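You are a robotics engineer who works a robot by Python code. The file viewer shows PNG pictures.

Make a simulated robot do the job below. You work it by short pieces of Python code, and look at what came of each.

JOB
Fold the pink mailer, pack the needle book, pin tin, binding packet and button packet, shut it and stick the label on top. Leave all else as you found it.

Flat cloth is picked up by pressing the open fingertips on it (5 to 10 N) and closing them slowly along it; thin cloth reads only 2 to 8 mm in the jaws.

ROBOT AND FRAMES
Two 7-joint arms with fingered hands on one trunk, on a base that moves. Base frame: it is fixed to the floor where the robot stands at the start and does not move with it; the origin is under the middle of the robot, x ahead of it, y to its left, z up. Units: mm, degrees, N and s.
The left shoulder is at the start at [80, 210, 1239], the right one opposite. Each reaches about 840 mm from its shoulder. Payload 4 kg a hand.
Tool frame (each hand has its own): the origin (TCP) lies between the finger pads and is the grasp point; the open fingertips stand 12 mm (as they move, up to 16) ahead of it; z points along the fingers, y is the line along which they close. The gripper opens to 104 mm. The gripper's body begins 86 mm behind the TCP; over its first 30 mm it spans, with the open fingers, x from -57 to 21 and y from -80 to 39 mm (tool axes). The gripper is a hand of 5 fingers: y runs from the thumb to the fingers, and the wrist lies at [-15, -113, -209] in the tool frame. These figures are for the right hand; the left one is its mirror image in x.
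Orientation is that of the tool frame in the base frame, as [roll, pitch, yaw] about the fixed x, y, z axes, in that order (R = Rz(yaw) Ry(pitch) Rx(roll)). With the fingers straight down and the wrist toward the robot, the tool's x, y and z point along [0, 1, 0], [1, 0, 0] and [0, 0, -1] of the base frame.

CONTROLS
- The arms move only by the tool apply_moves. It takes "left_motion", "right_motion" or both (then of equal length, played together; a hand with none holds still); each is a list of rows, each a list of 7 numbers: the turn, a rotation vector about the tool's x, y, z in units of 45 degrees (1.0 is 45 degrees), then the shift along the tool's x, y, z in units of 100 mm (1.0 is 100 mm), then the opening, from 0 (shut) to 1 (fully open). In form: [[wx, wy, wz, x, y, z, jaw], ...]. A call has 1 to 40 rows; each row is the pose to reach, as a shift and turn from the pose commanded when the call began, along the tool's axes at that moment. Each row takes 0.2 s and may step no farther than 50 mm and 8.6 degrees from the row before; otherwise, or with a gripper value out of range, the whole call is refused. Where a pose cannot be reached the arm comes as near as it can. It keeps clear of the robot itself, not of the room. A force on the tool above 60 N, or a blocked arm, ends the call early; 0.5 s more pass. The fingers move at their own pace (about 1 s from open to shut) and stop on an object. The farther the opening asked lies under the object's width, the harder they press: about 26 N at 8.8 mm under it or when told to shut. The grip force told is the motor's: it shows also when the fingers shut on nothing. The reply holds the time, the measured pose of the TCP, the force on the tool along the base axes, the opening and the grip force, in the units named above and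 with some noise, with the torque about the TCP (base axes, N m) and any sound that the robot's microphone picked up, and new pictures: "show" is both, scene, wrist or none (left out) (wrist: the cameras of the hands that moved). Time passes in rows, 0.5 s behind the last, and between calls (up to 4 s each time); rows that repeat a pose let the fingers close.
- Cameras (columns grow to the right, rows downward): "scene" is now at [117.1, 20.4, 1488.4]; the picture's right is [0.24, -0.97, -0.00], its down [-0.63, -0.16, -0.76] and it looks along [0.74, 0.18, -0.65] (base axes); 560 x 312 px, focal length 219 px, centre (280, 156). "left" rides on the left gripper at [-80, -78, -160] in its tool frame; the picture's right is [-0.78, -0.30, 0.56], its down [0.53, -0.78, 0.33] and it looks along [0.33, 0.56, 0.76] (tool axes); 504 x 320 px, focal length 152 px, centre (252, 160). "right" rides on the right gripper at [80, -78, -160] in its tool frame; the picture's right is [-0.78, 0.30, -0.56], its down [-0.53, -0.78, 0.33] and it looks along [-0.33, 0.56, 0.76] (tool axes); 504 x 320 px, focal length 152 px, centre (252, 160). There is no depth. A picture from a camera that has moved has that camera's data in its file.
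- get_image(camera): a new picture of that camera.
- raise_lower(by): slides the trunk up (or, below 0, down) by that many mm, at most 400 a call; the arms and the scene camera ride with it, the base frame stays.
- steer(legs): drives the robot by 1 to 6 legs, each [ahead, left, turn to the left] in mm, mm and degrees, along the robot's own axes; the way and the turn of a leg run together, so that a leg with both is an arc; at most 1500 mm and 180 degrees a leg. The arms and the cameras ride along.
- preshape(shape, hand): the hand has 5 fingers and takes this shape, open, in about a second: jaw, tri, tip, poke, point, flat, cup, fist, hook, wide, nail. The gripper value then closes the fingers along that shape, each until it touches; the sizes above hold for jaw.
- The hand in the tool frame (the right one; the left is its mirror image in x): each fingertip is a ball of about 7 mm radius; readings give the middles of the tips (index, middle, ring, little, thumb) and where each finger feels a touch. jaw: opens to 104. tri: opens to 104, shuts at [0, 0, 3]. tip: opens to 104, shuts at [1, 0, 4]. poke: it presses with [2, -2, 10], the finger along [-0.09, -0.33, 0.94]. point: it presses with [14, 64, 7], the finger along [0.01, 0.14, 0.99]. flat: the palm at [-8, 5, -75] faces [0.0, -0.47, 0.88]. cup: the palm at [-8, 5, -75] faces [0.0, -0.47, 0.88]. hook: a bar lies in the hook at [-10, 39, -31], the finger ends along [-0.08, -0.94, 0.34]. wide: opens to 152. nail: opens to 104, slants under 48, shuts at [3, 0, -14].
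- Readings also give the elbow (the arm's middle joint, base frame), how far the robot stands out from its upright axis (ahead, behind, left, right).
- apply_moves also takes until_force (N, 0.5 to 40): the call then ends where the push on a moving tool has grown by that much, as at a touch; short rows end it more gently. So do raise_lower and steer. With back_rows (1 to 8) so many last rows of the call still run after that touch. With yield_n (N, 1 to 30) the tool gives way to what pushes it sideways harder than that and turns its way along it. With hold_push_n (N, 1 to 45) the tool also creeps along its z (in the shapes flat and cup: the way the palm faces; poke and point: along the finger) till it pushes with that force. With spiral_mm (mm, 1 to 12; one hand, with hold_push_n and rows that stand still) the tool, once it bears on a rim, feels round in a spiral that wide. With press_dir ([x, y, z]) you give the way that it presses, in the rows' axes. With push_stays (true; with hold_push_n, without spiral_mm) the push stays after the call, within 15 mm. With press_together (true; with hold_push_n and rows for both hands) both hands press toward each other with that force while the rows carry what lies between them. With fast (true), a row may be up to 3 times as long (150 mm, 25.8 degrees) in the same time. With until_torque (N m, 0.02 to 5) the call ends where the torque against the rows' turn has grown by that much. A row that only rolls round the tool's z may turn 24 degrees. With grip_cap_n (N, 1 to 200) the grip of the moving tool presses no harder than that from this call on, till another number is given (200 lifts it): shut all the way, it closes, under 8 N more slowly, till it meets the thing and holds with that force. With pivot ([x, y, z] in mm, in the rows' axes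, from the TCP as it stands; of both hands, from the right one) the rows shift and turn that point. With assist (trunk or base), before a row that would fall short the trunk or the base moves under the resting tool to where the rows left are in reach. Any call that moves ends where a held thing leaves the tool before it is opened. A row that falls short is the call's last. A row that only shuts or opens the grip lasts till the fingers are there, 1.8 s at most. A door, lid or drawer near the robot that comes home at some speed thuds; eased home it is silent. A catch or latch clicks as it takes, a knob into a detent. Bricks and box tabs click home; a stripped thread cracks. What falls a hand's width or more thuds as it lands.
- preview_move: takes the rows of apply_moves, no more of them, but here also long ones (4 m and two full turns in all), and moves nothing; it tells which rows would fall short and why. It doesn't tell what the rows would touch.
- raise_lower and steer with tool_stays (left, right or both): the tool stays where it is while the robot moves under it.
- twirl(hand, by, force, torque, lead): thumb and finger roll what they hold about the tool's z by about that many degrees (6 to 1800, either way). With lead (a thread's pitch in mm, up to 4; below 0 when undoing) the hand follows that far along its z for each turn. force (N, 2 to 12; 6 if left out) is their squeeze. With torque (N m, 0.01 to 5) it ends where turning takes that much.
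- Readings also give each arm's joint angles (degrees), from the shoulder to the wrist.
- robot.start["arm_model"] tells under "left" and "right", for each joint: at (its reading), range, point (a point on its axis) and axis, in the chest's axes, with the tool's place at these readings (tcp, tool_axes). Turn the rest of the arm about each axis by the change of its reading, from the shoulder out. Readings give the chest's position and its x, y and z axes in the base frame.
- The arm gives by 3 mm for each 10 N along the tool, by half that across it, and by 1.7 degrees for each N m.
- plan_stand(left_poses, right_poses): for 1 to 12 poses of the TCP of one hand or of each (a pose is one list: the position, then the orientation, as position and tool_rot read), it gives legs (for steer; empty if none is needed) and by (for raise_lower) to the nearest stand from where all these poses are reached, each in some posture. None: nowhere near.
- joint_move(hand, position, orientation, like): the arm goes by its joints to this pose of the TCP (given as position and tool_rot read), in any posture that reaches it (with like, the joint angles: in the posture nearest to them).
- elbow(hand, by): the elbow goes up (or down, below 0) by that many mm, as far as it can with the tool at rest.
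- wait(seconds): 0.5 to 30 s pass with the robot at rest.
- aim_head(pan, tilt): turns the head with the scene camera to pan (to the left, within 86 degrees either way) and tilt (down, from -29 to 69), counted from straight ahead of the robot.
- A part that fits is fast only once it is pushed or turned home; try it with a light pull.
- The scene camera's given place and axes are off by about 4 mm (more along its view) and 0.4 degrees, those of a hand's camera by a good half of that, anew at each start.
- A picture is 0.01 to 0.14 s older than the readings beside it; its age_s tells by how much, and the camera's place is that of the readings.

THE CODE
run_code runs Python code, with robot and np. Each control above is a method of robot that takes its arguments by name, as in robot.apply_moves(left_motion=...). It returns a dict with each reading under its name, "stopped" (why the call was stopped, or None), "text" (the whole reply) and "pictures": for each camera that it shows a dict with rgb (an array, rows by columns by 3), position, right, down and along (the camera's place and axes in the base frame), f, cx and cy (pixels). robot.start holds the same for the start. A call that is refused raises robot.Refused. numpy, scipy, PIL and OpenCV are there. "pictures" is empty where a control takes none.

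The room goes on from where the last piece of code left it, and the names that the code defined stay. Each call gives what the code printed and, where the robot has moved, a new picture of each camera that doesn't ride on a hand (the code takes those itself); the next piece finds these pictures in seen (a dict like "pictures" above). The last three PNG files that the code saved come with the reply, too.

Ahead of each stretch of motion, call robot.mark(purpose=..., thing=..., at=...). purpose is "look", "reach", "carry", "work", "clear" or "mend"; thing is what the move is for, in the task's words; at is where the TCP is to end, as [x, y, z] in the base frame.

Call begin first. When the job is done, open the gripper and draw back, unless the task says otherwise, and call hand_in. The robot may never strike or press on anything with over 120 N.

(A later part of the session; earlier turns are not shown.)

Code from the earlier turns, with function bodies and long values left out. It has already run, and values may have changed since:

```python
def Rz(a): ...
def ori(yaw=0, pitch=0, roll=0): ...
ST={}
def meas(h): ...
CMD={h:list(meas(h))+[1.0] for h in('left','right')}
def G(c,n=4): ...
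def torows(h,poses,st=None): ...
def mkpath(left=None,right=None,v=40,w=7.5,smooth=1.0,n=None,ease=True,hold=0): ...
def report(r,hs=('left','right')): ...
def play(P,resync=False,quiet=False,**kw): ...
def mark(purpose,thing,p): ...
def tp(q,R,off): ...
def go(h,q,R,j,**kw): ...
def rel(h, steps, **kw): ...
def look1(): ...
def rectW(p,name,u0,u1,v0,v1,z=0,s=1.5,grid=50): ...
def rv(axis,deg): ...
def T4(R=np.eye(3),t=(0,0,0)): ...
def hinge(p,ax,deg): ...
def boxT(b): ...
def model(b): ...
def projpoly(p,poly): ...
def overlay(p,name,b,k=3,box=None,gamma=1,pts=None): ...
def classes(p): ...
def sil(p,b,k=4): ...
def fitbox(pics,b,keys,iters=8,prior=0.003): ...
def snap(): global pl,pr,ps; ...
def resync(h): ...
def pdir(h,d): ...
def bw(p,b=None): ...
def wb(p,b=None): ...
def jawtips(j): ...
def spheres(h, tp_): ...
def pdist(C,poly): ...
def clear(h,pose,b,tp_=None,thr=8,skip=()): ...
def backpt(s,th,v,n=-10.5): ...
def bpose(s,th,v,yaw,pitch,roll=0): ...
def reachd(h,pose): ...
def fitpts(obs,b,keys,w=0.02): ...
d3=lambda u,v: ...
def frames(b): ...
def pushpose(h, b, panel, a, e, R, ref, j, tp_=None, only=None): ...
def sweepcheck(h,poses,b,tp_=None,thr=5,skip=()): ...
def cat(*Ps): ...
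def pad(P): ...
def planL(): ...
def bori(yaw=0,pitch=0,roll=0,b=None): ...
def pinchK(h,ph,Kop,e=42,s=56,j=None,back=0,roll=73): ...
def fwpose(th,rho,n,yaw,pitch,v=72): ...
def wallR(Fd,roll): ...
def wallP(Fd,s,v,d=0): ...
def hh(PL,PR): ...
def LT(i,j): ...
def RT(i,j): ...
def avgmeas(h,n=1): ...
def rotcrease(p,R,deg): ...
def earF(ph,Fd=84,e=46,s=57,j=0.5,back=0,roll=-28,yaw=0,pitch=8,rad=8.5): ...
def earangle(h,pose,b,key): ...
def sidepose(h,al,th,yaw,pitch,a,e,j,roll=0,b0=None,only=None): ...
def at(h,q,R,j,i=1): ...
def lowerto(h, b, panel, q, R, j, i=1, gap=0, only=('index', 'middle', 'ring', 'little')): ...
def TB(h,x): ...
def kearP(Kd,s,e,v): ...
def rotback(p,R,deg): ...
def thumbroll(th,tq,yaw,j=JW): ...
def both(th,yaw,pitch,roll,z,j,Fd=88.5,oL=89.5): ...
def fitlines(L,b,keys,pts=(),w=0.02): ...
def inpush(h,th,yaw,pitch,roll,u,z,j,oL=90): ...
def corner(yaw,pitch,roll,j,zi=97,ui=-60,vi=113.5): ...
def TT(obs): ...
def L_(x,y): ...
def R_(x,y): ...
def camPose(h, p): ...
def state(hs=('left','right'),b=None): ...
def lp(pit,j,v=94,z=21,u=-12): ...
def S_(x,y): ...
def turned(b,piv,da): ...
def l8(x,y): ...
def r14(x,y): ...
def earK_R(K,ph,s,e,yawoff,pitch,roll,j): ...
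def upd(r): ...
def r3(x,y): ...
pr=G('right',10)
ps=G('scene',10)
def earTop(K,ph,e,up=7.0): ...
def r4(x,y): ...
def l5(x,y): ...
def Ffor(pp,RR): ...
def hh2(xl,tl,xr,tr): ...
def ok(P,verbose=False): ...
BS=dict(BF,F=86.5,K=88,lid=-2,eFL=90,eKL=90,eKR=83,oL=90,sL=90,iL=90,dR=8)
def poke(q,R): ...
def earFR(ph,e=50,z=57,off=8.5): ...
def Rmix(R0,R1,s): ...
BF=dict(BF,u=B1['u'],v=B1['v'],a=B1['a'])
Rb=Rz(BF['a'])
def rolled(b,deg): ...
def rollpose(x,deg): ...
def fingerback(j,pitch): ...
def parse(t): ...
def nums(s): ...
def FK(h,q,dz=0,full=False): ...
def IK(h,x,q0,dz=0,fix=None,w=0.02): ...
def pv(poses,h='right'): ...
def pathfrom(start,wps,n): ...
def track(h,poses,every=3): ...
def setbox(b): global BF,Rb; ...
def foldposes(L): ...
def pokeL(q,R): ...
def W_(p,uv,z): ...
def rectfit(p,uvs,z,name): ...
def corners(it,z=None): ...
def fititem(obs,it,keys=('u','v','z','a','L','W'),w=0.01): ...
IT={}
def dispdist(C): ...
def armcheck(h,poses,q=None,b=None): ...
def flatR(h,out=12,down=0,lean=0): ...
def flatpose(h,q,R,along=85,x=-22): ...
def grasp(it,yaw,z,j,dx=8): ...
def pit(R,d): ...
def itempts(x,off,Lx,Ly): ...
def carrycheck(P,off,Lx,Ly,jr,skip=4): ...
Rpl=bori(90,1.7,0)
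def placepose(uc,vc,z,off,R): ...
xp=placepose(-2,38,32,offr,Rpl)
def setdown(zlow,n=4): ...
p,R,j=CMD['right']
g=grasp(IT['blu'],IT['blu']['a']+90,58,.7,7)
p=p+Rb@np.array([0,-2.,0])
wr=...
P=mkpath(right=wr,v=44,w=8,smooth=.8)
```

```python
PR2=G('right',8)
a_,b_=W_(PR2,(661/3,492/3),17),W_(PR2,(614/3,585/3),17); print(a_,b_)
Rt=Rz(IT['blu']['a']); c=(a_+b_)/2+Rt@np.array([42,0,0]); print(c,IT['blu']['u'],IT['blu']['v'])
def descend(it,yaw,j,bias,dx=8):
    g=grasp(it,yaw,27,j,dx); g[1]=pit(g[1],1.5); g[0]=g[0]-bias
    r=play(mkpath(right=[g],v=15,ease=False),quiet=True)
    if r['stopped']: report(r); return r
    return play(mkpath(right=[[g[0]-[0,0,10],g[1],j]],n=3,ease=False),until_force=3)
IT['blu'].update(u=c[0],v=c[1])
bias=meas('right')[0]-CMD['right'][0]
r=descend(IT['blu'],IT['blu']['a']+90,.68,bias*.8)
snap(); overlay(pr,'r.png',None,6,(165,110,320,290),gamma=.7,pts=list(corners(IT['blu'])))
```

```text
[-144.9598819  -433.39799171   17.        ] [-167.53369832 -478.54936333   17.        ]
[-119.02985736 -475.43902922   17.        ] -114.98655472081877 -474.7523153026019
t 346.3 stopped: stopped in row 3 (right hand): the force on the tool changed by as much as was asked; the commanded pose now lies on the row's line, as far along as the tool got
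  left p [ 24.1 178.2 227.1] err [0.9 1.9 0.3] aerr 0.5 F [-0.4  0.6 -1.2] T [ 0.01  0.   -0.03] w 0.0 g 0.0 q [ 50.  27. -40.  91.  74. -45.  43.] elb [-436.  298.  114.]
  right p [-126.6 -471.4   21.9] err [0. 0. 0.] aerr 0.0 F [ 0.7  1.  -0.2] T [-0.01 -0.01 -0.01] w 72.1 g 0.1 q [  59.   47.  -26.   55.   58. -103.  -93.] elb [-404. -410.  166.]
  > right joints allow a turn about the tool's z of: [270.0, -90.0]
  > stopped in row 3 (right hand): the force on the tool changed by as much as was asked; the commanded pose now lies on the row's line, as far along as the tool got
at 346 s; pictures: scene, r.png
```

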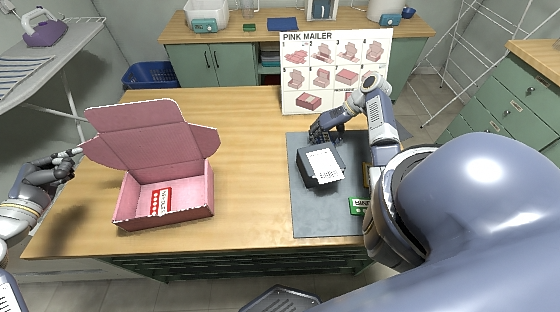

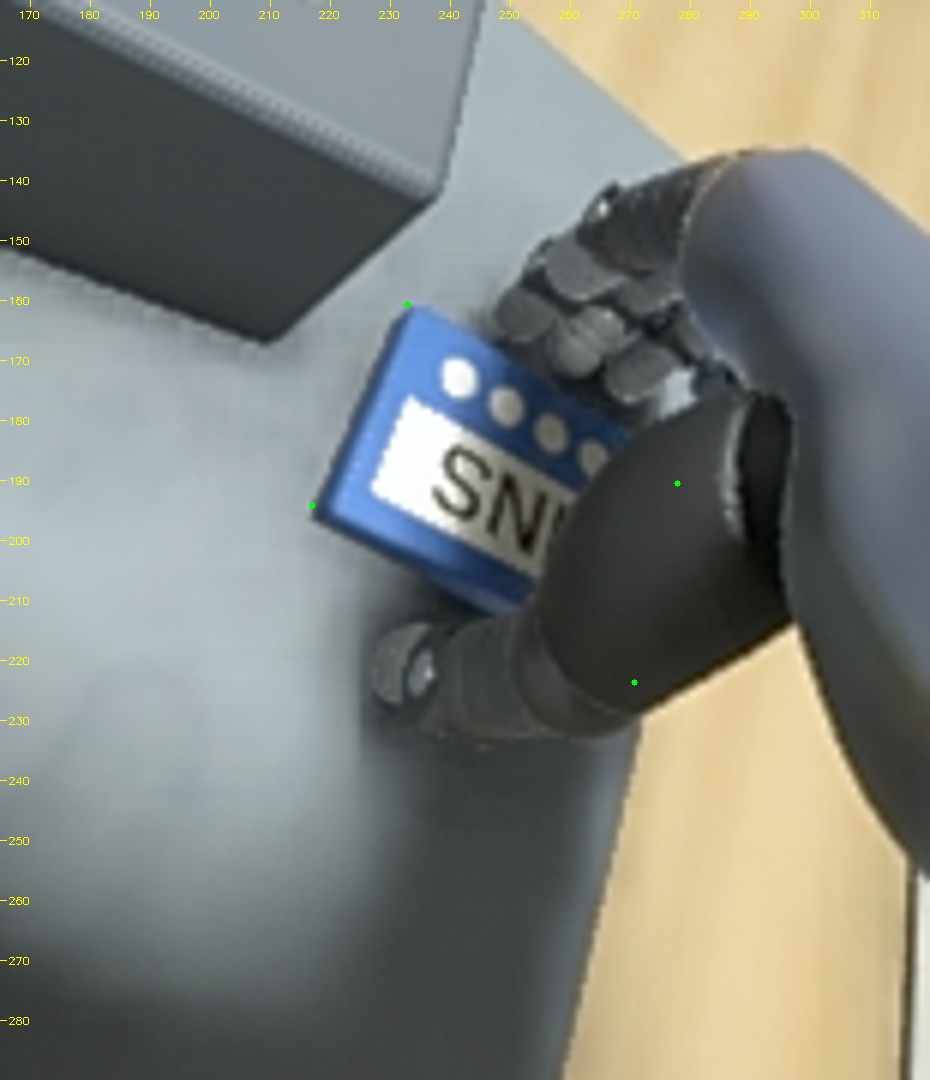

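```python
p,R=CMD['right'][:2]; p1=p+[0,0,-0.7]
r=play({'right':[[p1,R,.5],[p1,R,.3],[p1,R,.3]]},grip_cap_n=12)
p,R,j=CMD['right']
tc=ST['right_touch']; offb=(-8,(tc[1][1]+tc[4][1])/2 if tc[1] and tc[4] else -4,7); print(offb)
# where the red book lies
print(wb(W_(ps,(458/3,571/3),12),BF).round(),wb(W_(ps,(514/3,562/3),12),BF).round())
xp=placepose(-2,39,40,offb,Rpl); xp[0]=xp[0]-[-2,7,2]; xp[2]=j
wr=[[p+[0,0,30],R,j],[p+[6,22,92],pit(R,5),j],[np.array([-108,-360,126.]),ori(64,9,0),j],[bw([-38,-190,124],BF),ori(68,9,0),j],[bw([-22,-35,120],BF),bori(89,5,0),j],[np.r_[xp[0][:2]+Rb[:2,:2]@[-2,-14],88],Rpl,j],[np.r_[xp[0][:2],58],Rpl,j],xp]
P=mkpath(right=wr,v=44,w=8,smooth=.8)
carrycheck(P,offb,86,50,.48,2); armcheck('right',P['right']); print(ok(P))
```

```text
t 348.2 stopped: None
  left p [ 23.9 178.3 227.2] err [0.7 2.  0.4] aerr 0.5 F [0.3 0.6 0. ] T [-0.04  0.01  0.02] w 0.0 g 0.0 q [ 50.  27. -40.  91.  74. -45.  43.] elb [-436.  298.  114.]
  right p [-126.5 -471.8   21.7] err [ 0.1 -0.4  0.5] aerr 0.1 F [ 0.2 -0.6  0.9] T [-0.07  0.07  0.04] w 46.4 g 11.9 q [  59.   47.  -26.   55.   58. -103.  -93.] elb [-404. -410.  166.]
  > left_mean force: [0.27, 0.13, -0.14]
  > right_mean force: [0.27, -0.47, 2.07]
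  > right_touch: [[6.1, 23.7, 4.4], [-10.9, 23.5, 4.3], [-27.0, 24.3, -0.1], -, [0.3, -29.5, 4.0]]
  > right joints allow a turn about the tool's z of: [270.0, -90.0]
(-8, -3.0, 7)
[47. 67. 10.] [45. 10. 10.]
18 rows; item-disp 14 item-box 28 hands 99 {}
right forearm to disp 29 table 57 box 24; q6 -111..-67 q end [ -6.  48. -40.  61.  49. -67. -33.]
True
at 348 s; pictures: scene
```

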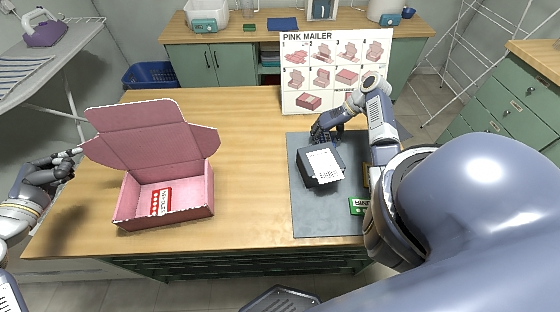

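```python
xp=placepose(-4,39,40,offb,Rpl); xp[0]=xp[0]-[-2,7,2]; xp[2]=j
wr=[[p+[5,-2,30],R,j],[p+[16,14,94],pit(R,5),j],[np.array([-98,-360,128.]),ori(64,9,0),j],[bw([-38,-190,124],BF),ori(68,9,0),j],[bw([-22,-35,120],BF),bori(89,5,0),j],[np.r_[xp[0][:2]+Rb[:2,:2]@[-2,-14],88],Rpl,j],[np.r_[xp[0][:2],58],Rpl,j],xp]
P=mkpath(right=wr,v=44,w=8,smooth=.8); carrycheck(P,offb,86,50,.48,2)
if ok(P):
    mark('carry','pin tin',xp[0]-[0,0,14])
    r=play(P); print(wb(meas('right')[0],BF)); snap()
    overlay(pr,'r.png',None,6,(165,110,320,290),gamma=.7); overlay(ps,'s.png',BS,6,(60,85,260,250))
```

```text
18 rows; item-disp 22 item-box 28 hands 100 {}
t 352.9 stopped: None
  left p [ 23.9 179.7 226.8] err [ 0.7  3.5 -0. ] aerr 0.5 F [-0.4  0.4  0.3] T [0.01 0.   0.03] w 0.0 g 0.1 q [ 51.  27. -40.  91.  74. -45.  43.] elb [-437.  295.  113.]
  right p [-57.9 101.4  40.7] err [-0.1  1.   2.7] aerr 0.6 F [0.5 1.1 0. ] T [-0.    0.03 -0.01] w 45.5 g 12.1 q [ -3.  48. -45.  64.  51. -66. -31.] elb [-289. -231.  178.]
  > right_touch: [[6.0, 23.4, 4.4], [-11.3, 24.7, 4.1], [-27.5, 25.5, 0.1], -, [-1.2, -27.5, 3.1]]
  > right joints allow a turn about the tool's z of: [140.0, -60.0]
[-8.36797962 36.90450517 39.2       ]
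at 353 s; pictures: scene, r.png, s.png
```

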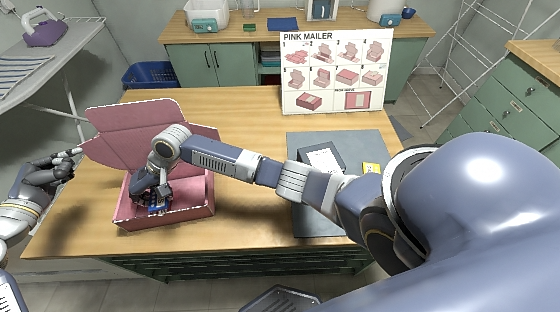

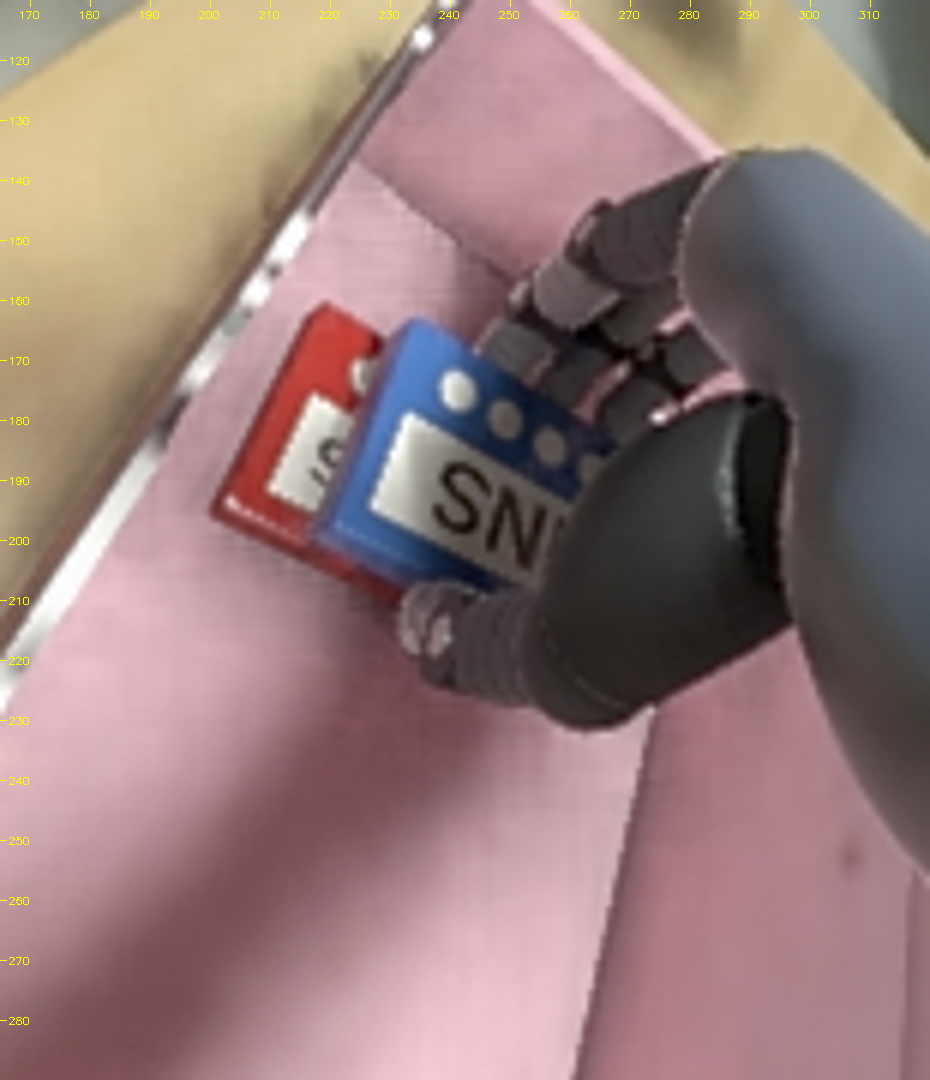

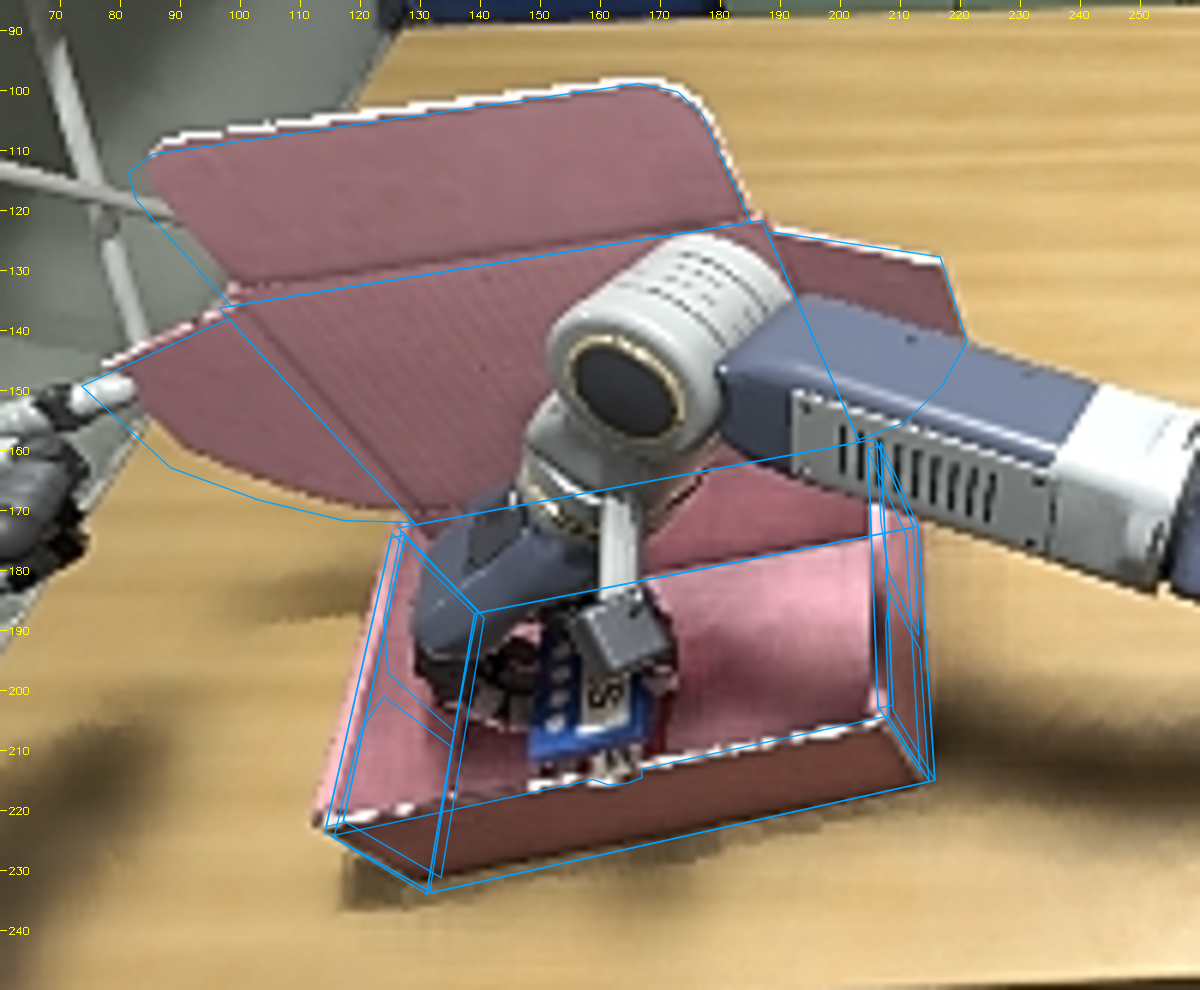

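```python
p,R,j=CMD['right']
q=p+Rb@np.array([-3,4,0.])
r=play(mkpath(right=[[np.r_[q[:2],31],R,j],[np.r_[q[:2],15],R,j]],n=5,ease=False,smooth=0),until_force=3)
p,R,j=CMD['right']; print('down at',wb(meas('right')[0],BF).round(1))
g=grasp(IT['grn'],IT['grn']['a'],58,.72,8)
wr=[[p+[0,0,8],R,.6],[p+[0,0,36],R,.6],[p+Rb@np.array([-3,-20,0.])+[0,0,76],R,.6],[bw([-35,-70,120],BF),bori(82,6,0),.66],[np.array([-215,-170,120.]),ori(30,8,0),.7],[np.array([-335,-310,112.]),ori(-12,4,0),.72],[g[0]+[10,20,24],Rmix(ori(-12,4,0),g[1],.8),.72],g]
P=mkpath(right=wr,v=44,w=8,smooth=.8); P['right']=[[p,R,.6]]+P['right']
sweepcheck('right',P['right'][5:],BS,None,22); armcheck('right',P['right']); track('right',P['right'],3); print(ok(P),reachd('right',g))
```

```text
t 354.4 stopped: stopped in row 5 (right hand): the force on the tool changed by as much as was asked; the commanded pose now lies on the row's line, as far along as the tool got
  left p [ 24.  179.6 226.7] err [ 0.8  3.3 -0.1] aerr 0.5 F [ 0.  -0.6  1.1] T [ 0.04  0.01 -0.02] w 0.0 g 0.1 q [ 51.  27. -40.  91.  74. -45.  43.] elb [-440.  296.  109.]
  right p [-58.4 105.5  26.1] err [0. 0. 0.] aerr 0.0 F [-0.6  0.3  1.2] T [-0.04  0.04  0.03] w 44.9 g 12.2 q [ -4.  48. -45.  62.  51. -64. -31.] elb [-291. -225.  173.]
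  > right_touch: [[6.1, 24.3, 3.6], [-11.1, 23.8, 4.2], [-26.6, 25.7, 0.0], -, [1.4, -28.1, 3.6]]
  > right joints allow a turn about the tool's z of: [140.0, -50.0]
  > stopped in row 5 (right hand): the force on the tool changed by as much as was asked; the commanded pose now lies on the row's line, as far along as the tool got
down at [-10.1  40.6  24.6]
right 16 rows; near: {'middletip>disp': (13, 12), 'indextip>disp': (12, 13), 'ringtip>disp': (17, 12), 'index>disp': (20, 13), 'middle>disp': (20, 13)}
right forearm to disp 31 table 46 box 29; q6 -96..-63 q end [ 80. -21.   3. 138.  27. -90. -40.]
   0 [ -5.  48. -45.  60.  51. -63. -32.] 0.0 elb [-291. -223.  176.]
   3 [ -3.  51. -44.  67.  52. -71. -27.] 0.0 elb [-281. -230.  187.]
   6 [ 16.  37. -44.  99.  45. -83. -19.] 0.0 elb [-347. -285.  137.]
   9 [ 34.  13. -41. 125.  30. -93. -19.] 0.0 elb [-469. -268.   90.]
   12 [ 46. -10. -28. 141.  22. -96. -29.] 0.0 elb [-560. -186.   93.]
   15 [ 61. -22. -12. 147.  26. -95. -38.] 14.8 elb [-574. -115.  116.]
   18 [ 77. -22.   1. 145.  30. -96. -41.] 0.0 elb [-535. -100.  115.]
   20 [ 80. -21.   3. 138.  27. -90. -40.] 0.0 elb [-527. -105.  112.]
right hand would fall short: row 14, 15, 16, 17, 18, 19, 20, 21 (row 14: the arm would meet the robot's body; short by 14.0 mm and 3.0 degrees; another posture of the arm reaches the last pose; with assist the robot looks for a place from which the rows are in reach)
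False 178.98247428327994
at 354 s; pictures: scene
```

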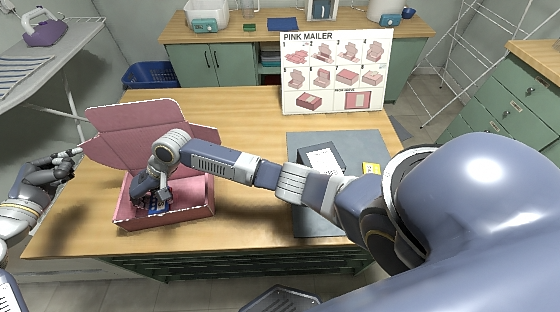

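```python
g=grasp(IT['grn'],IT['grn']['a'],22,.72,8)
for nm,gg in [('-35',g),('145',grasp(IT['grn'],IT['grn']['a']+180,22,.72,8))]:
  for dz in (0,100):
    print(nm,dz,round(reachd('right',gg)))
    for q1 in(-20,0,20,40,60,80,100):
        for q0 in ([q1,-20,0,130,20,-90,-30],[q1,20,-60,110,60,-90,-100]):
            q_,e=IK('right',gg,np.array(q0,float),dz,(0,q1))
            if e<3: print('    ',q_.round(),'elb',FK('right',q_,dz,True)[2][3].round()); break
```

```text
-35 0 205
     [  0. -53.  45. 133.  31. -53.   5.] elb [-754. -214.  216.]
     [ 20. -40.  40. 133.  33. -63. -14.] elb [-692. -147.  164.]
     [ 40. -31.  30. 133.  32. -71. -27.] elb [-631. -111.  139.]
     [ 60. -27.  17. 133.  30. -76. -37.] elb [-579.  -92.  128.]
     [ 80. -26.   3. 133.  28. -81. -45.] elb [-531.  -82.  124.]
     [100. -26. -11. 133.  25. -85. -53.] elb [-485.  -79.  126.]
-35 100 205
     [-20. -60.  32. 115.   5. -31.  42.] elb [-762. -310.  352.]
     [  0. -50.  33. 115.  21. -36.   7.] elb [-746. -217.  305.]
     [ 20. -41.  30. 115.  29. -43. -17.] elb [-700. -147.  271.]
     [ 40. -35.  22. 115.  32. -50. -33.] elb [-645. -102.  250.]
     [ 60. -31.  13. 115.  32. -56. -45.] elb [-589.  -76.  240.]
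     [ 80. -30.   2. 115.  31. -61. -55.] elb [-535.  -63.  236.]
     [100. -31.  -9. 115.  29. -66. -65.] elb [-480.  -60.  238.]
145 0 362
     [  80.  105. -144.   98.  128.  -68. -157.] elb [-467. -511.  479.]
     [ 100.   80. -115.   98.   98.  -97. -144.] elb [-574. -517.  345.]
145 100 362
     [  80.   85. -145.   85.  116.  -66. -155.] elb [-464. -525.  478.]
     [ 100.   63. -118.   85.   82.  -94. -150.] elb [-570. -493.  360.]
at 354 s; pictures: none, as the robot has not moved
```

```python
g=grasp(IT['grn'],IT['grn']['a'],50,.72,8); gl=grasp(IT['grn'],IT['grn']['a'],20,.72,8)
head=wr[:4]
V={
 'late turn':[[np.array([-230,-170,120.]),ori(62,8,0),.7],[np.array([-370,-300,90.]),ori(52,0,0),.72],[g[0]+[0,0,10],ori(20,0,0),.72],g],
 'early pitch':[[np.array([-215,-150,120.]),ori(25,25,0),.7],[np.array([-335,-280,110.]),ori(-15,25,0),.72],[g[0]+[0,20,20],ori(-32,12,0),.72],g],
 'early turn':[[np.array([-190,-110,120.]),ori(5,12,0),.7],[np.array([-330,-220,90.]),ori(-35,10,0),.72],[g[0]+[0,60,15],ori(-35,4,0),.72],g],
 'mid pitch':[[np.array([-230,-170,120.]),ori(50,25,0),.7],[np.array([-370,-300,100.]),ori(25,25,0),.72],[g[0]+[0,10,15],ori(-15,12,0),.72],g],
 'roll':[[np.array([-230,-170,120.]),ori(40,10,10),.7],[np.array([-370,-300,100.]),ori(0,10,22),.72],[g[0]+[0,10,15],ori(-30,5,15),.72],g],
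}
for k,v in V.items():
    print(k,pv(pathfrom(CMD['right'],head+v+[gl],30)))
r=robot.preview_move(right_motion=torows('right',pathfrom(CMD['right'],head+V['late turn']+[gl],30))); print(r['text'])
```

```text
late turn right hand would fall short: row 16, 17, 18, 19, 20, 21, 22, 23, 24, 25, 26, 27, 28, 29, 30 (row 16: the arm would meet the robot's body; short by 37.0 mm and 2.0 degrees
early pitch right hand would fall short: row 18, 19, 20, 21, 22, 23, 24, 25, 26, 27, 28, 29, 30 (row 18: the arm would meet the robot's body; short by 21.0 mm and 5.0 degrees; anothe
early turn right hand would fall short: row 22, 23, 24, 25, 26, 27, 28, 29, 30 (row 22: the arm would meet the robot's body; short by 21.0 mm and 5.0 degrees; another posture of the
mid pitch every row is in reach
roll every row is in reach
right hand would fall short: row 16, 17, 18, 19, 20, 21, 22, 23, 24, 25, 26, 27, 28, 29, 30 (row 16: the arm would meet the robot's body; short by 37.0 mm and 2.0 degrees; another posture of the arm reaches the last pose; with assist the robot looks for a place from which the rows are in reach)
right fingertips at the last pose, as now bent (base frame): [[790.0, -97.0, 867.0], [794.0, -114.0, 867.0], [796.0, -130.0, 871.0], [793.0, -146.0, 883.0], [730.0, -110.0, 868.0]]
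at 354 s; pictures: scene
```

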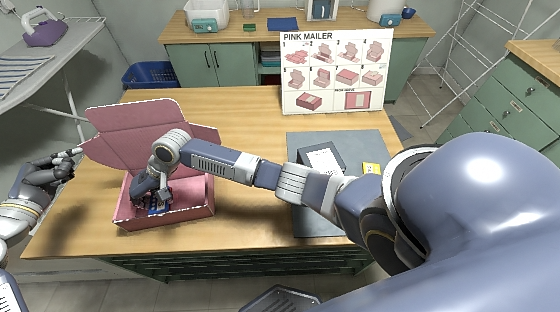

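```python
V['roll']=[[np.array([-235,-165,120.]),ori(40,10,10),.7],[np.array([-375,-295,100.]),ori(0,10,22),.72],[g[0]+[-4,14,18],ori(-30,5,14),.72],g]
for k in('mid pitch','roll'):
    P=mkpath(right=head+V[k],v=44,w=8,smooth=.8); P['right']=[[p,R,.6]]+P['right']
    print(k,len(P['right']),pv(P['right']+[gl])); sweepcheck('right',P['right'][5:],BS,None,30); armcheck('right',P['right']); track('right',P['right'],2)
```

```text
mid pitch 25 every row is in reach
right 20 rows; near: {'thumbtip>eFR': (28, 1), 'thumbtip>oR': (24, 1), 'thumbtip>sR': (24, 1), 'thumbtip>iR': (26, 1), 'ringtip>disp': (23, 14), 'middletip>disp': (24, 14), 'indextip>disp': (24, 15), 'middle>disp': (28, 14), 'index>disp': (26, 15)}
right forearm to disp 30 table 44 box 29; q6 -115..-63 q end [ 56. -24.  21. 137.  30. -83. -33.]
   0 [ -5.  48. -45.  60.  51. -63. -32.] 0.0 elb [-291. -223.  176.]
   2 [ -5.  49. -45.  62.  51. -65. -31.] 0.0 elb [-287. -224.  180.]
   4 [  2.  49. -44.  77.  50. -76. -24.] 0.0 elb [-290. -250.  178.]
   6 [ 17.  35. -44. 100.  46. -83. -21.] 0.0 elb [-355. -287.  133.]
   8 [ 34.  15. -39. 118.  45. -87. -34.] 0.0 elb [-462. -272.   92.]
   10 [ 48.  -4. -25. 127.  55. -96. -55.] 0.0 elb [-538. -205.   88.]
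   12 [  60.  -16.   -8.  132.   64. -107.  -68.] 0.0 elb [-559. -141.  103.]
   14 [  60.  -20.   20.  132.   76. -115.  -76.] 0.1 elb [-560. -121.  110.]
   16 [  53.  -21.   40.  129.   80. -113.  -76.] 0.0 elb [-569. -122.  112.]
   18 [  56.  -22.   40.  130.   72. -104.  -71.] 0.0 elb [-567. -114.  115.]
   20 [ 58. -23.  36. 131.  62. -93. -63.] 0.0 elb [-567. -108.  117.]
   22 [ 58. -25.  28. 135.  45. -85. -47.] 0.0 elb [-574. -102.  121.]
   24 [ 56. -24.  21. 137.  30. -83. -33.] 0.0 elb [-578. -108.  119.]
roll 23 every row is in reach
right 18 rows; near: {'thumbtip>eFR': (29, 1), 'thumbtip>oR': (25, 1), 'thumbtip>sR': (25, 1), 'thumbtip>iR': (27, 1), 'ringtip>disp': (23, 9), 'littletip>disp': (28, 9), 'middle>disp': (30, 13), 'middletip>disp': (29, 13), 'indextip>disp': (29, 14)}
right forearm to disp 29 table 44 box 29; q6 -115..-63 q end [ 56. -24.  22. 137.  30. -83. -33.]
   0 [ -5.  48. -45.  60.  51. -63. -32.] 0.0 elb [-291. -223.  176.]
   2 [ -5.  49. -45.  62.  51. -66. -31.] 0.0 elb [-287. -224.  180.]
   4 [  3.  49. -44.  78.  50. -76. -24.] 0.0 elb [-291. -251.  177.]
   6 [ 17.  35. -43. 100.  46. -84. -19.] 0.0 elb [-355. -287.  133.]
   8 [ 31.  20. -40. 117.  43. -92. -21.] 0.0 elb [-439. -283.   98.]
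   10 [  45.    5.  -31.  128.   45. -102.  -30.] 0.0 elb [-508. -240.   86.]
   12 [  57.  -10.  -16.  136.   49. -108.  -39.] 0.0 elb [-550. -171.   94.]
   14 [  68.  -18.    3.  138.   58. -115.  -46.] 0.0 elb [-548. -125.  107.]
   16 [  58.  -19.   33.  135.   68. -115.  -45.] 0.0 elb [-558. -126.  108.]
   18 [  60.  -18.   35.  133.   60. -107.  -43.] 0.0 elb [-550. -128.  106.]
   20 [ 60. -20.  31. 134.  48. -94. -39.] 0.0 elb [-557. -121.  110.]
   22 [ 56. -24.  22. 137.  30. -83. -33.] 0.0 elb [-579. -109.  120.]
at 354 s; pictures: scene
```

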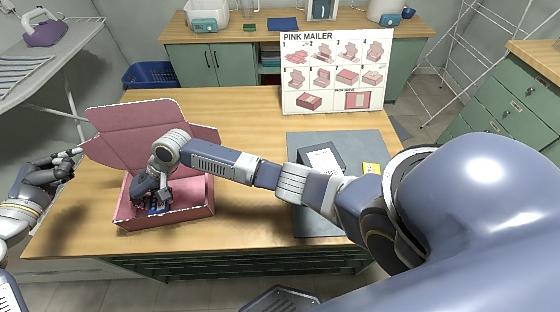

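```python
offg=(-8,-4,7); xpg=placepose(-2,-44,34,offg,Rpl)
def backgreen(p,R,j):
    return [[p+[0,0,22],R,j],[p+[-10,30,45],ori(-25,5,14),j],[np.array([-375,-280,92.]),ori(2,10,20),j],[np.array([-245,-160,122.]),ori(40,10,10),j],[bw([-25,-90,124],BF),bori(84,6,0),j],[np.r_[xpg[0][:2],92],Rpl,j],[np.r_[xpg[0][:2],55],Rpl,j],[xpg[0],Rpl,j]]
there=pathfrom(CMD['right'],head+V['roll']+[gl],21); back=pathfrom(gl,backgreen(gl[0],gl[1],.35),19)
print(pv(there+back))
B=pathfrom(gl,backgreen(gl[0],gl[1],.35),50); print([round(dispdist(itempts(x,offg,115,55)).min()) for x in B][::3],[round(itempts(x,offg,115,55)[:,2].min()) for x in B][::3])
```

```text
every row is in reach
[33, 35, 47, 59, 65, 56, 41, 12, 20, 41, 82, 130, 179, 229, 278, 320, 328] [14, 30, 33, 36, 42, 49, 56, 65, 75, 85, 94, 98, 102, 106, 107, 82, 38]
at 354 s; pictures: scene
```

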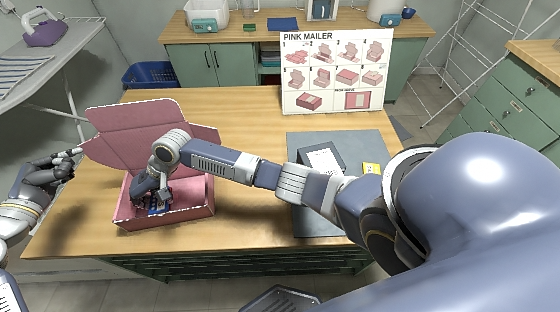

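```python
V['roll']=[[np.array([-238,-160,120.]),ori(40,10,10),.7],[np.array([-378,-290,102.]),ori(0,10,22),.72],[g[0]+[-4,14,20],ori(-30,5,14),.72],g]
P=mkpath(right=head+V['roll'],v=44,w=8,smooth=.8); P['right']=[[p,R,.6]]+P['right']
if ok(P):
    mark('reach','binding packet',g[0])
    r=play(P); snap()
    overlay(pr,'r.png',None,3,gamma=.7,pts=list(corners(IT['grn']))); overlay(ps,'s.png',BS,3)
```

```text
t 361.0 stopped: None
  left p [ 23.8 179.2 226.9] err [0.6 2.9 0.1] aerr 0.5 F [-0.1  0.1 -0.3] T [-0.01  0.01 -0.01] w 0.0 g 0.1 q [ 50.  27. -40.  91.  74. -45.  43.] elb [-440.  294.  116.]
  right p [-391.3 -415.3   50.3] err [-0.9 -1.4  0.3] aerr 0.3 F [-0.4  0.5  0.3] T [-0.01  0.01  0.  ] w 76.6 g 0.1 q [ 49. -25.  27. 137.  31. -82. -31.] elb [-588. -116.  124.]
  > right joints allow a turn about the tool's z of: [0.0, -40.0]
at 361 s; pictures: scene, r.png, s.png
```

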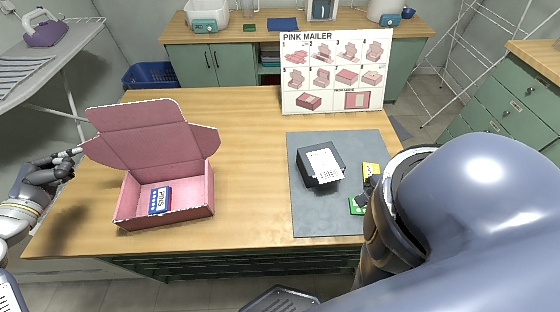

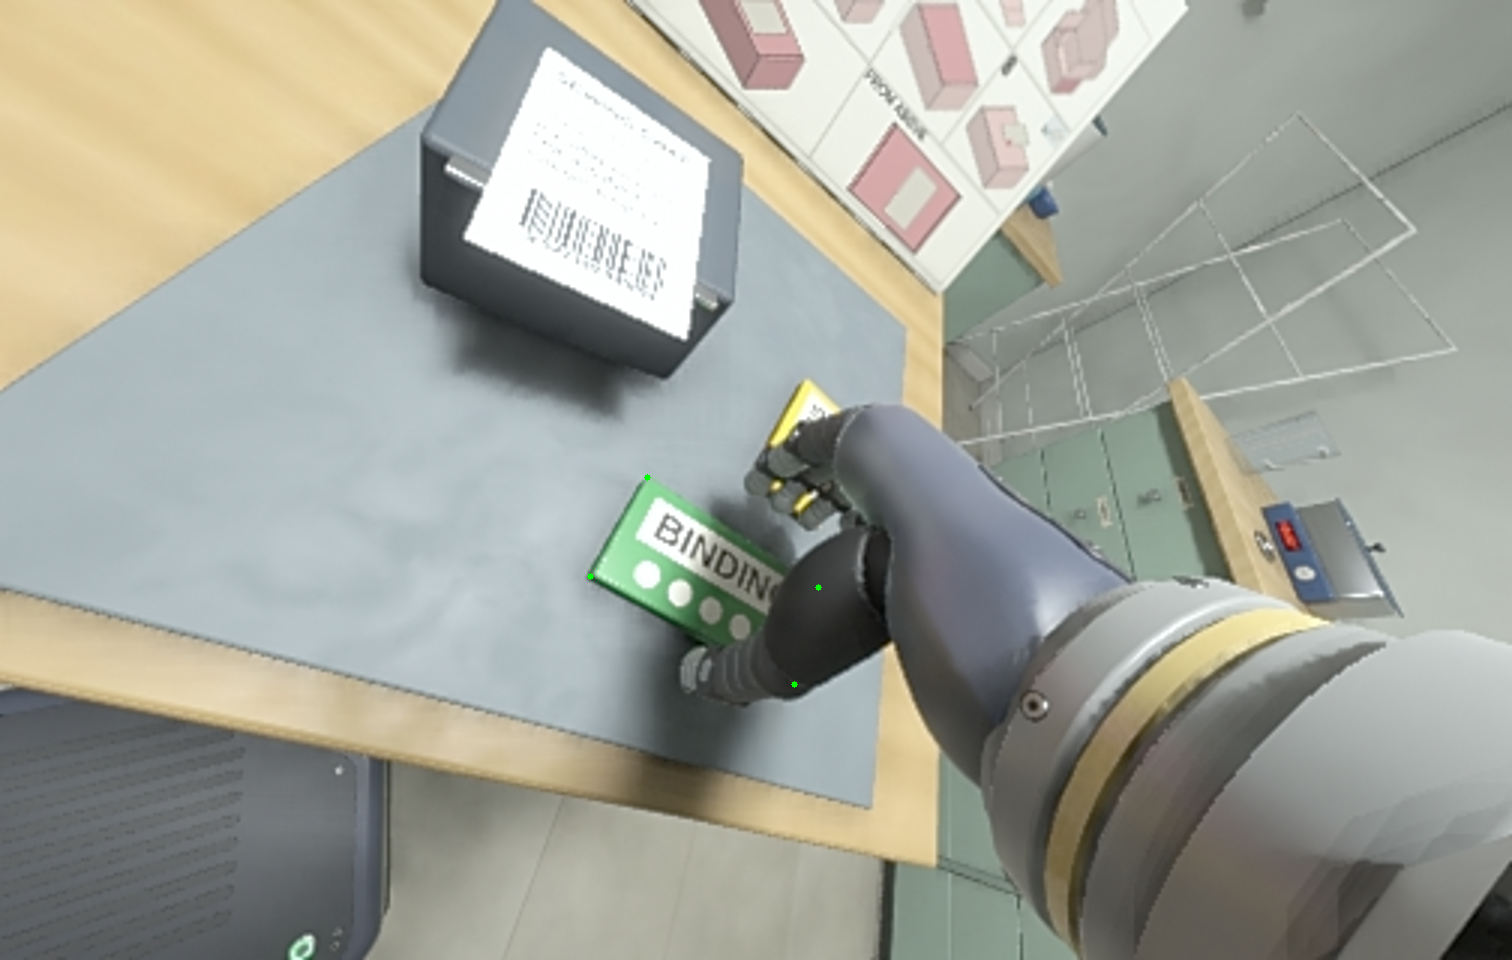

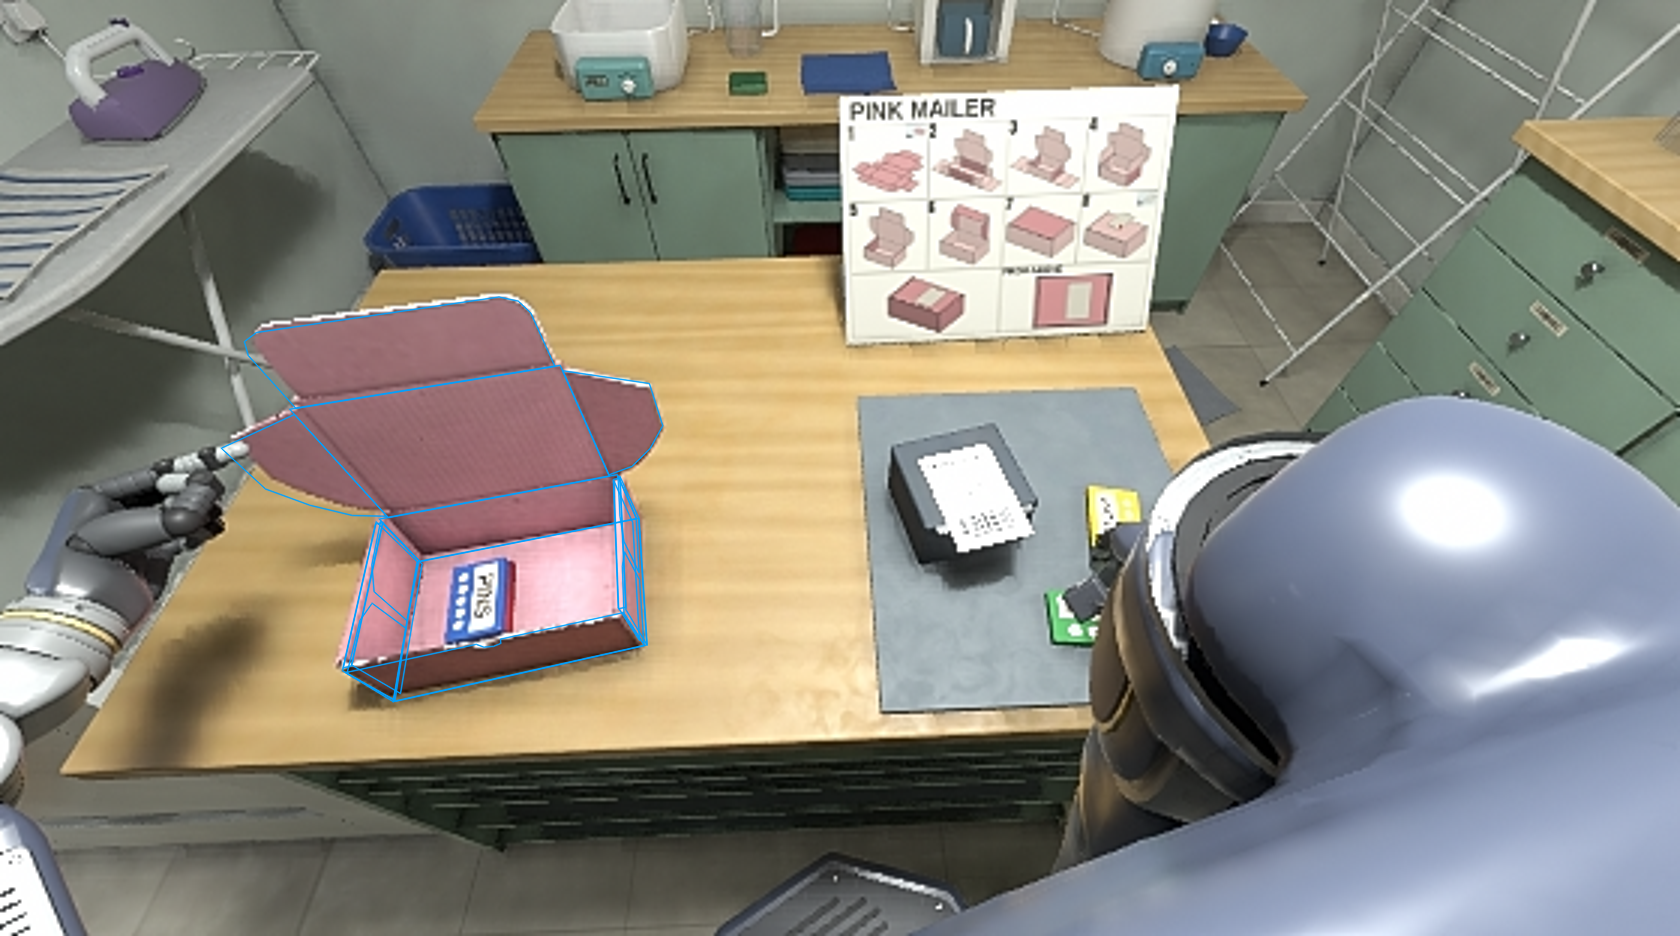

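```python
PR3=G('right',8)
bias=meas('right')[0]-CMD['right'][0]
r=descend(IT['grn'],IT['grn']['a'],.69,bias*.8)
snap(); overlay(pr,'r.png',None,6,(165,110,320,290),gamma=.7,pts=list(corners(IT['grn'])))
```

```text
t 363.6 stopped: stopped in row 3 (right hand): the force on the tool changed by as much as was asked; the commanded pose now lies on the row's line, as far along as the tool got
  left p [ 23.8 179.2 226.8] err [ 0.6  2.9 -0. ] aerr 0.5 F [-0.   0.3 -0.3] T [-0.01 -0.01  0.02] w 0.0 g 0.0 q [ 50.  27. -40.  91.  74. -45.  43.] elb [-441.  297.  112.]
  right p [-390.6 -413.3   19.8] err [0. 0. 0.] aerr 0.0 F [ 0.2 -0.5  0.3] T [ 0.05 -0.01 -0.01] w 73.5 g 0.0 q [ 58. -29.  19. 133.  32. -74. -37.] elb [-587.  -88.  133.]
  > right_touch: [-, -, -, -, [3.1, -49.2, 11.3]]
  > right joints allow a turn about the tool's z of: [110.0, -50.0]
  > stopped in row 3 (right hand): the force on the tool changed by as much as was asked; the commanded pose now lies on the row's line, as far along as the tool got
at 364 s; pictures: scene, r.png
```

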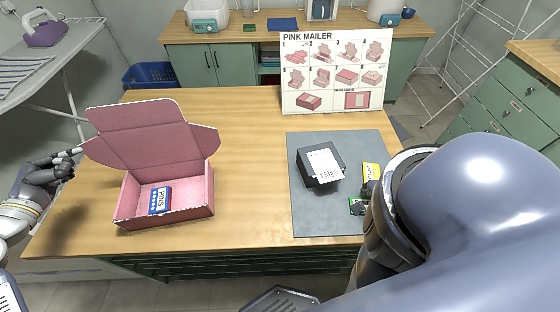

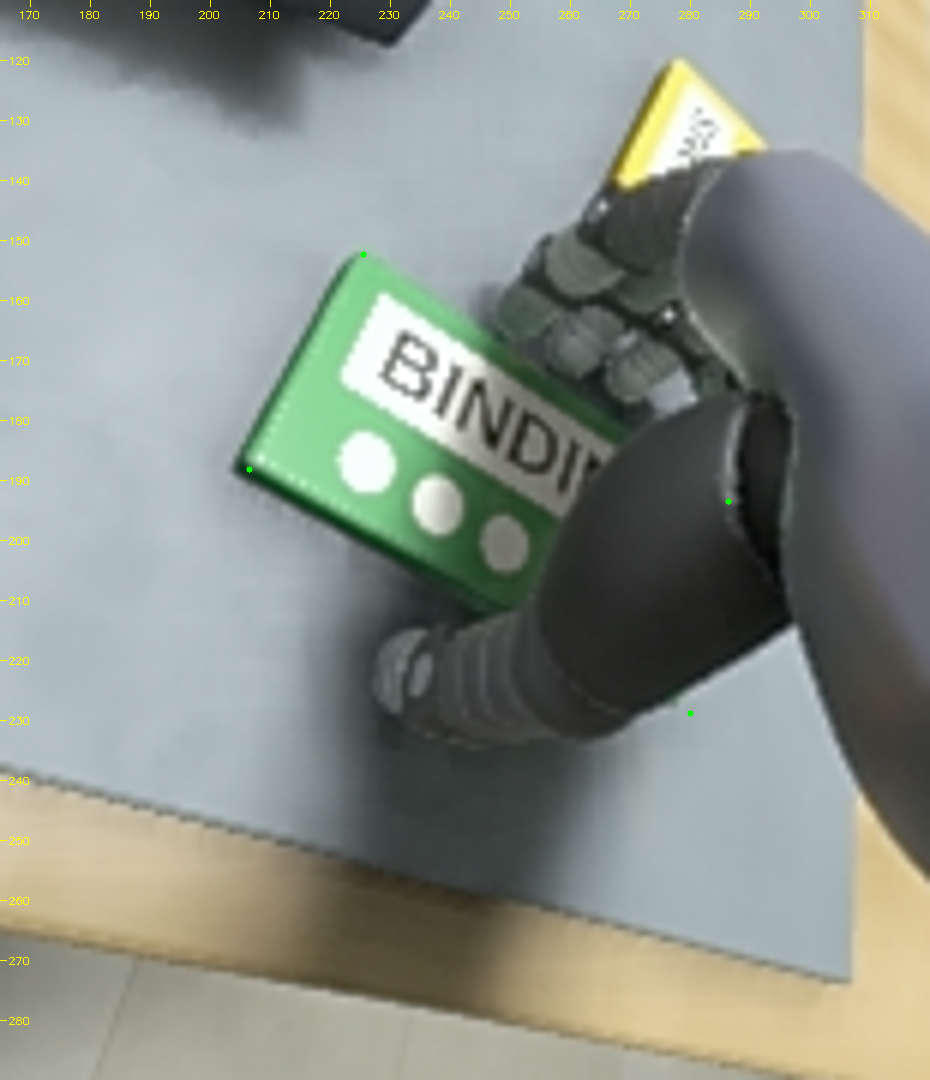

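```python
p,R=CMD['right'][:2]; p1=p+[0,0,-0.2]
r=play({'right':[[p1,R,.52],[p1,R,.33],[p1,R,.33]]},grip_cap_n=12)
p,R,j=CMD['right']
tc=ST['right_touch']; offg=(-8,(tc[1][1]+tc[4][1])/2 if tc[1] and tc[4] else -4,7); print(offg)
xpg=placepose(-1,-45,32,offg,Rpl); xpg[2]=j
wr=[[p+[0,0,24],R,j],[p+[-10,30,50],ori(-25,5,14),j],[np.array([-385,-275,104.]),ori(2,10,20),j],[np.array([-255,-155,126.]),ori(40,10,10),j],[bw([-25,-88,124],BF),bori(84,6,0),j],[np.r_[xpg[0][:2],94],Rpl,j],[np.r_[xpg[0][:2],55],Rpl,j],xpg]
P=mkpath(right=wr,v=44,w=8,smooth=.8)
carrycheck(P,offg,116,55,.52,1); armcheck('right',P['right']); print(ok(P))
```

```text
t 365.2 stopped: None
  left p [ 23.8 179.2 226.9] err [0.6 3.  0.1] aerr 0.5 F [ 0.1  0.4 -0.8] T [-0.02  0.04 -0.01] w 0.0 g 0.0 q [ 50.  27. -40.  91.  74. -45.  43.] elb [-441.  297.  112.]
  right p [-390.5 -413.3   20.1] err [ 0.1 -0.1  0.5] aerr 0.0 F [ 0.2 -0.9  2.1] T [ 0.04  0.01 -0.04] w 49.0 g 12.3 q [ 58. -29.  19. 133.  32. -74. -37.] elb [-589.  -91.  133.]
  > left_mean force: [-0.05, -0.07, -0.36]
  > right_mean force: [0.47, -0.09, 0.91]
  > right_touch: [[6.2, 26.3, 4.4], [-11.6, 25.8, 4.3], [-28.1, 27.2, 0.7], -, [1.1, -29.4, 4.0]]
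  > right joints allow a turn about the tool's z of: [110.0, -50.0]
(-8, -1.799999999999999, 7)
20 rows; item-disp 16 item-box 15 hands 150 {'thumb>sR': 13, 'thumb>iR': 13}
right forearm to disp 43 table 46 box 24; q6 -115..-78 q end [ -2.  35. -26.  76.  41. -79. -42.]
True
at 365 s; pictures: scene
```

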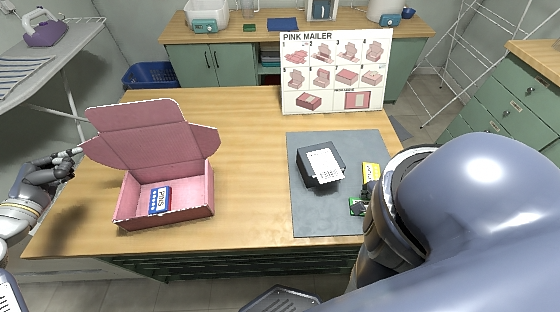

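```python
wr[1]=[p+[-14,30,52],ori(-25,5,14),j]; wr[2]=[np.array([-390,-270,108.]),ori(2,10,20),j]
P=mkpath(right=wr,v=44,w=8,smooth=.8); carrycheck(P,offg,116,55,.52,1)
if ok(P):
    mark('carry','binding packet',xpg[0]-[0,0,16])
    r=play(P); print(wb(meas('right')[0],BF)); snap()
    overlay(pr,'r.png',None,6,(165,110,320,290),gamma=.7); overlay(ps,'s.png',BS,6,(60,85,260,250))
```

```text
20 rows; item-disp 21 item-box 15 hands 150 {'thumb>sR': 13, 'thumb>iR': 13}
t 370.4 stopped: None
  left p [ 23.9 179.6 226.8] err [ 0.7  3.3 -0. ] aerr 0.5 F [ 0.2 -1.3  0.1] T [ 0.01 -0.01  0.03] w 0.0 g 0.0 q [ 51.  27. -40.  91.  74. -45.  43.] elb [-441.  297.  112.]
  right p [-82.8  24.7  38.1] err [ 0.6 -0.8  6.1] aerr 0.4 F [ 0.1  0.5 -1. ] T [ 0.   -0.01 -0.03] w 47.9 g 11.9 q [  1.  35. -31.  78.  43. -78. -40.] elb [-345. -239.  132.]
  > right_touch: [[6.2, 25.7, 4.6], [-11.1, 25.6, 4.0], [-28.0, 26.1, 1.6], -, [-0.8, -28.0, 3.0]]
  > right joints allow a turn about the tool's z of: [190.0, -90.0]
[ -8.17891175 -43.76404045  36.6       ]
at 370 s; pictures: scene, r.png, s.png
```

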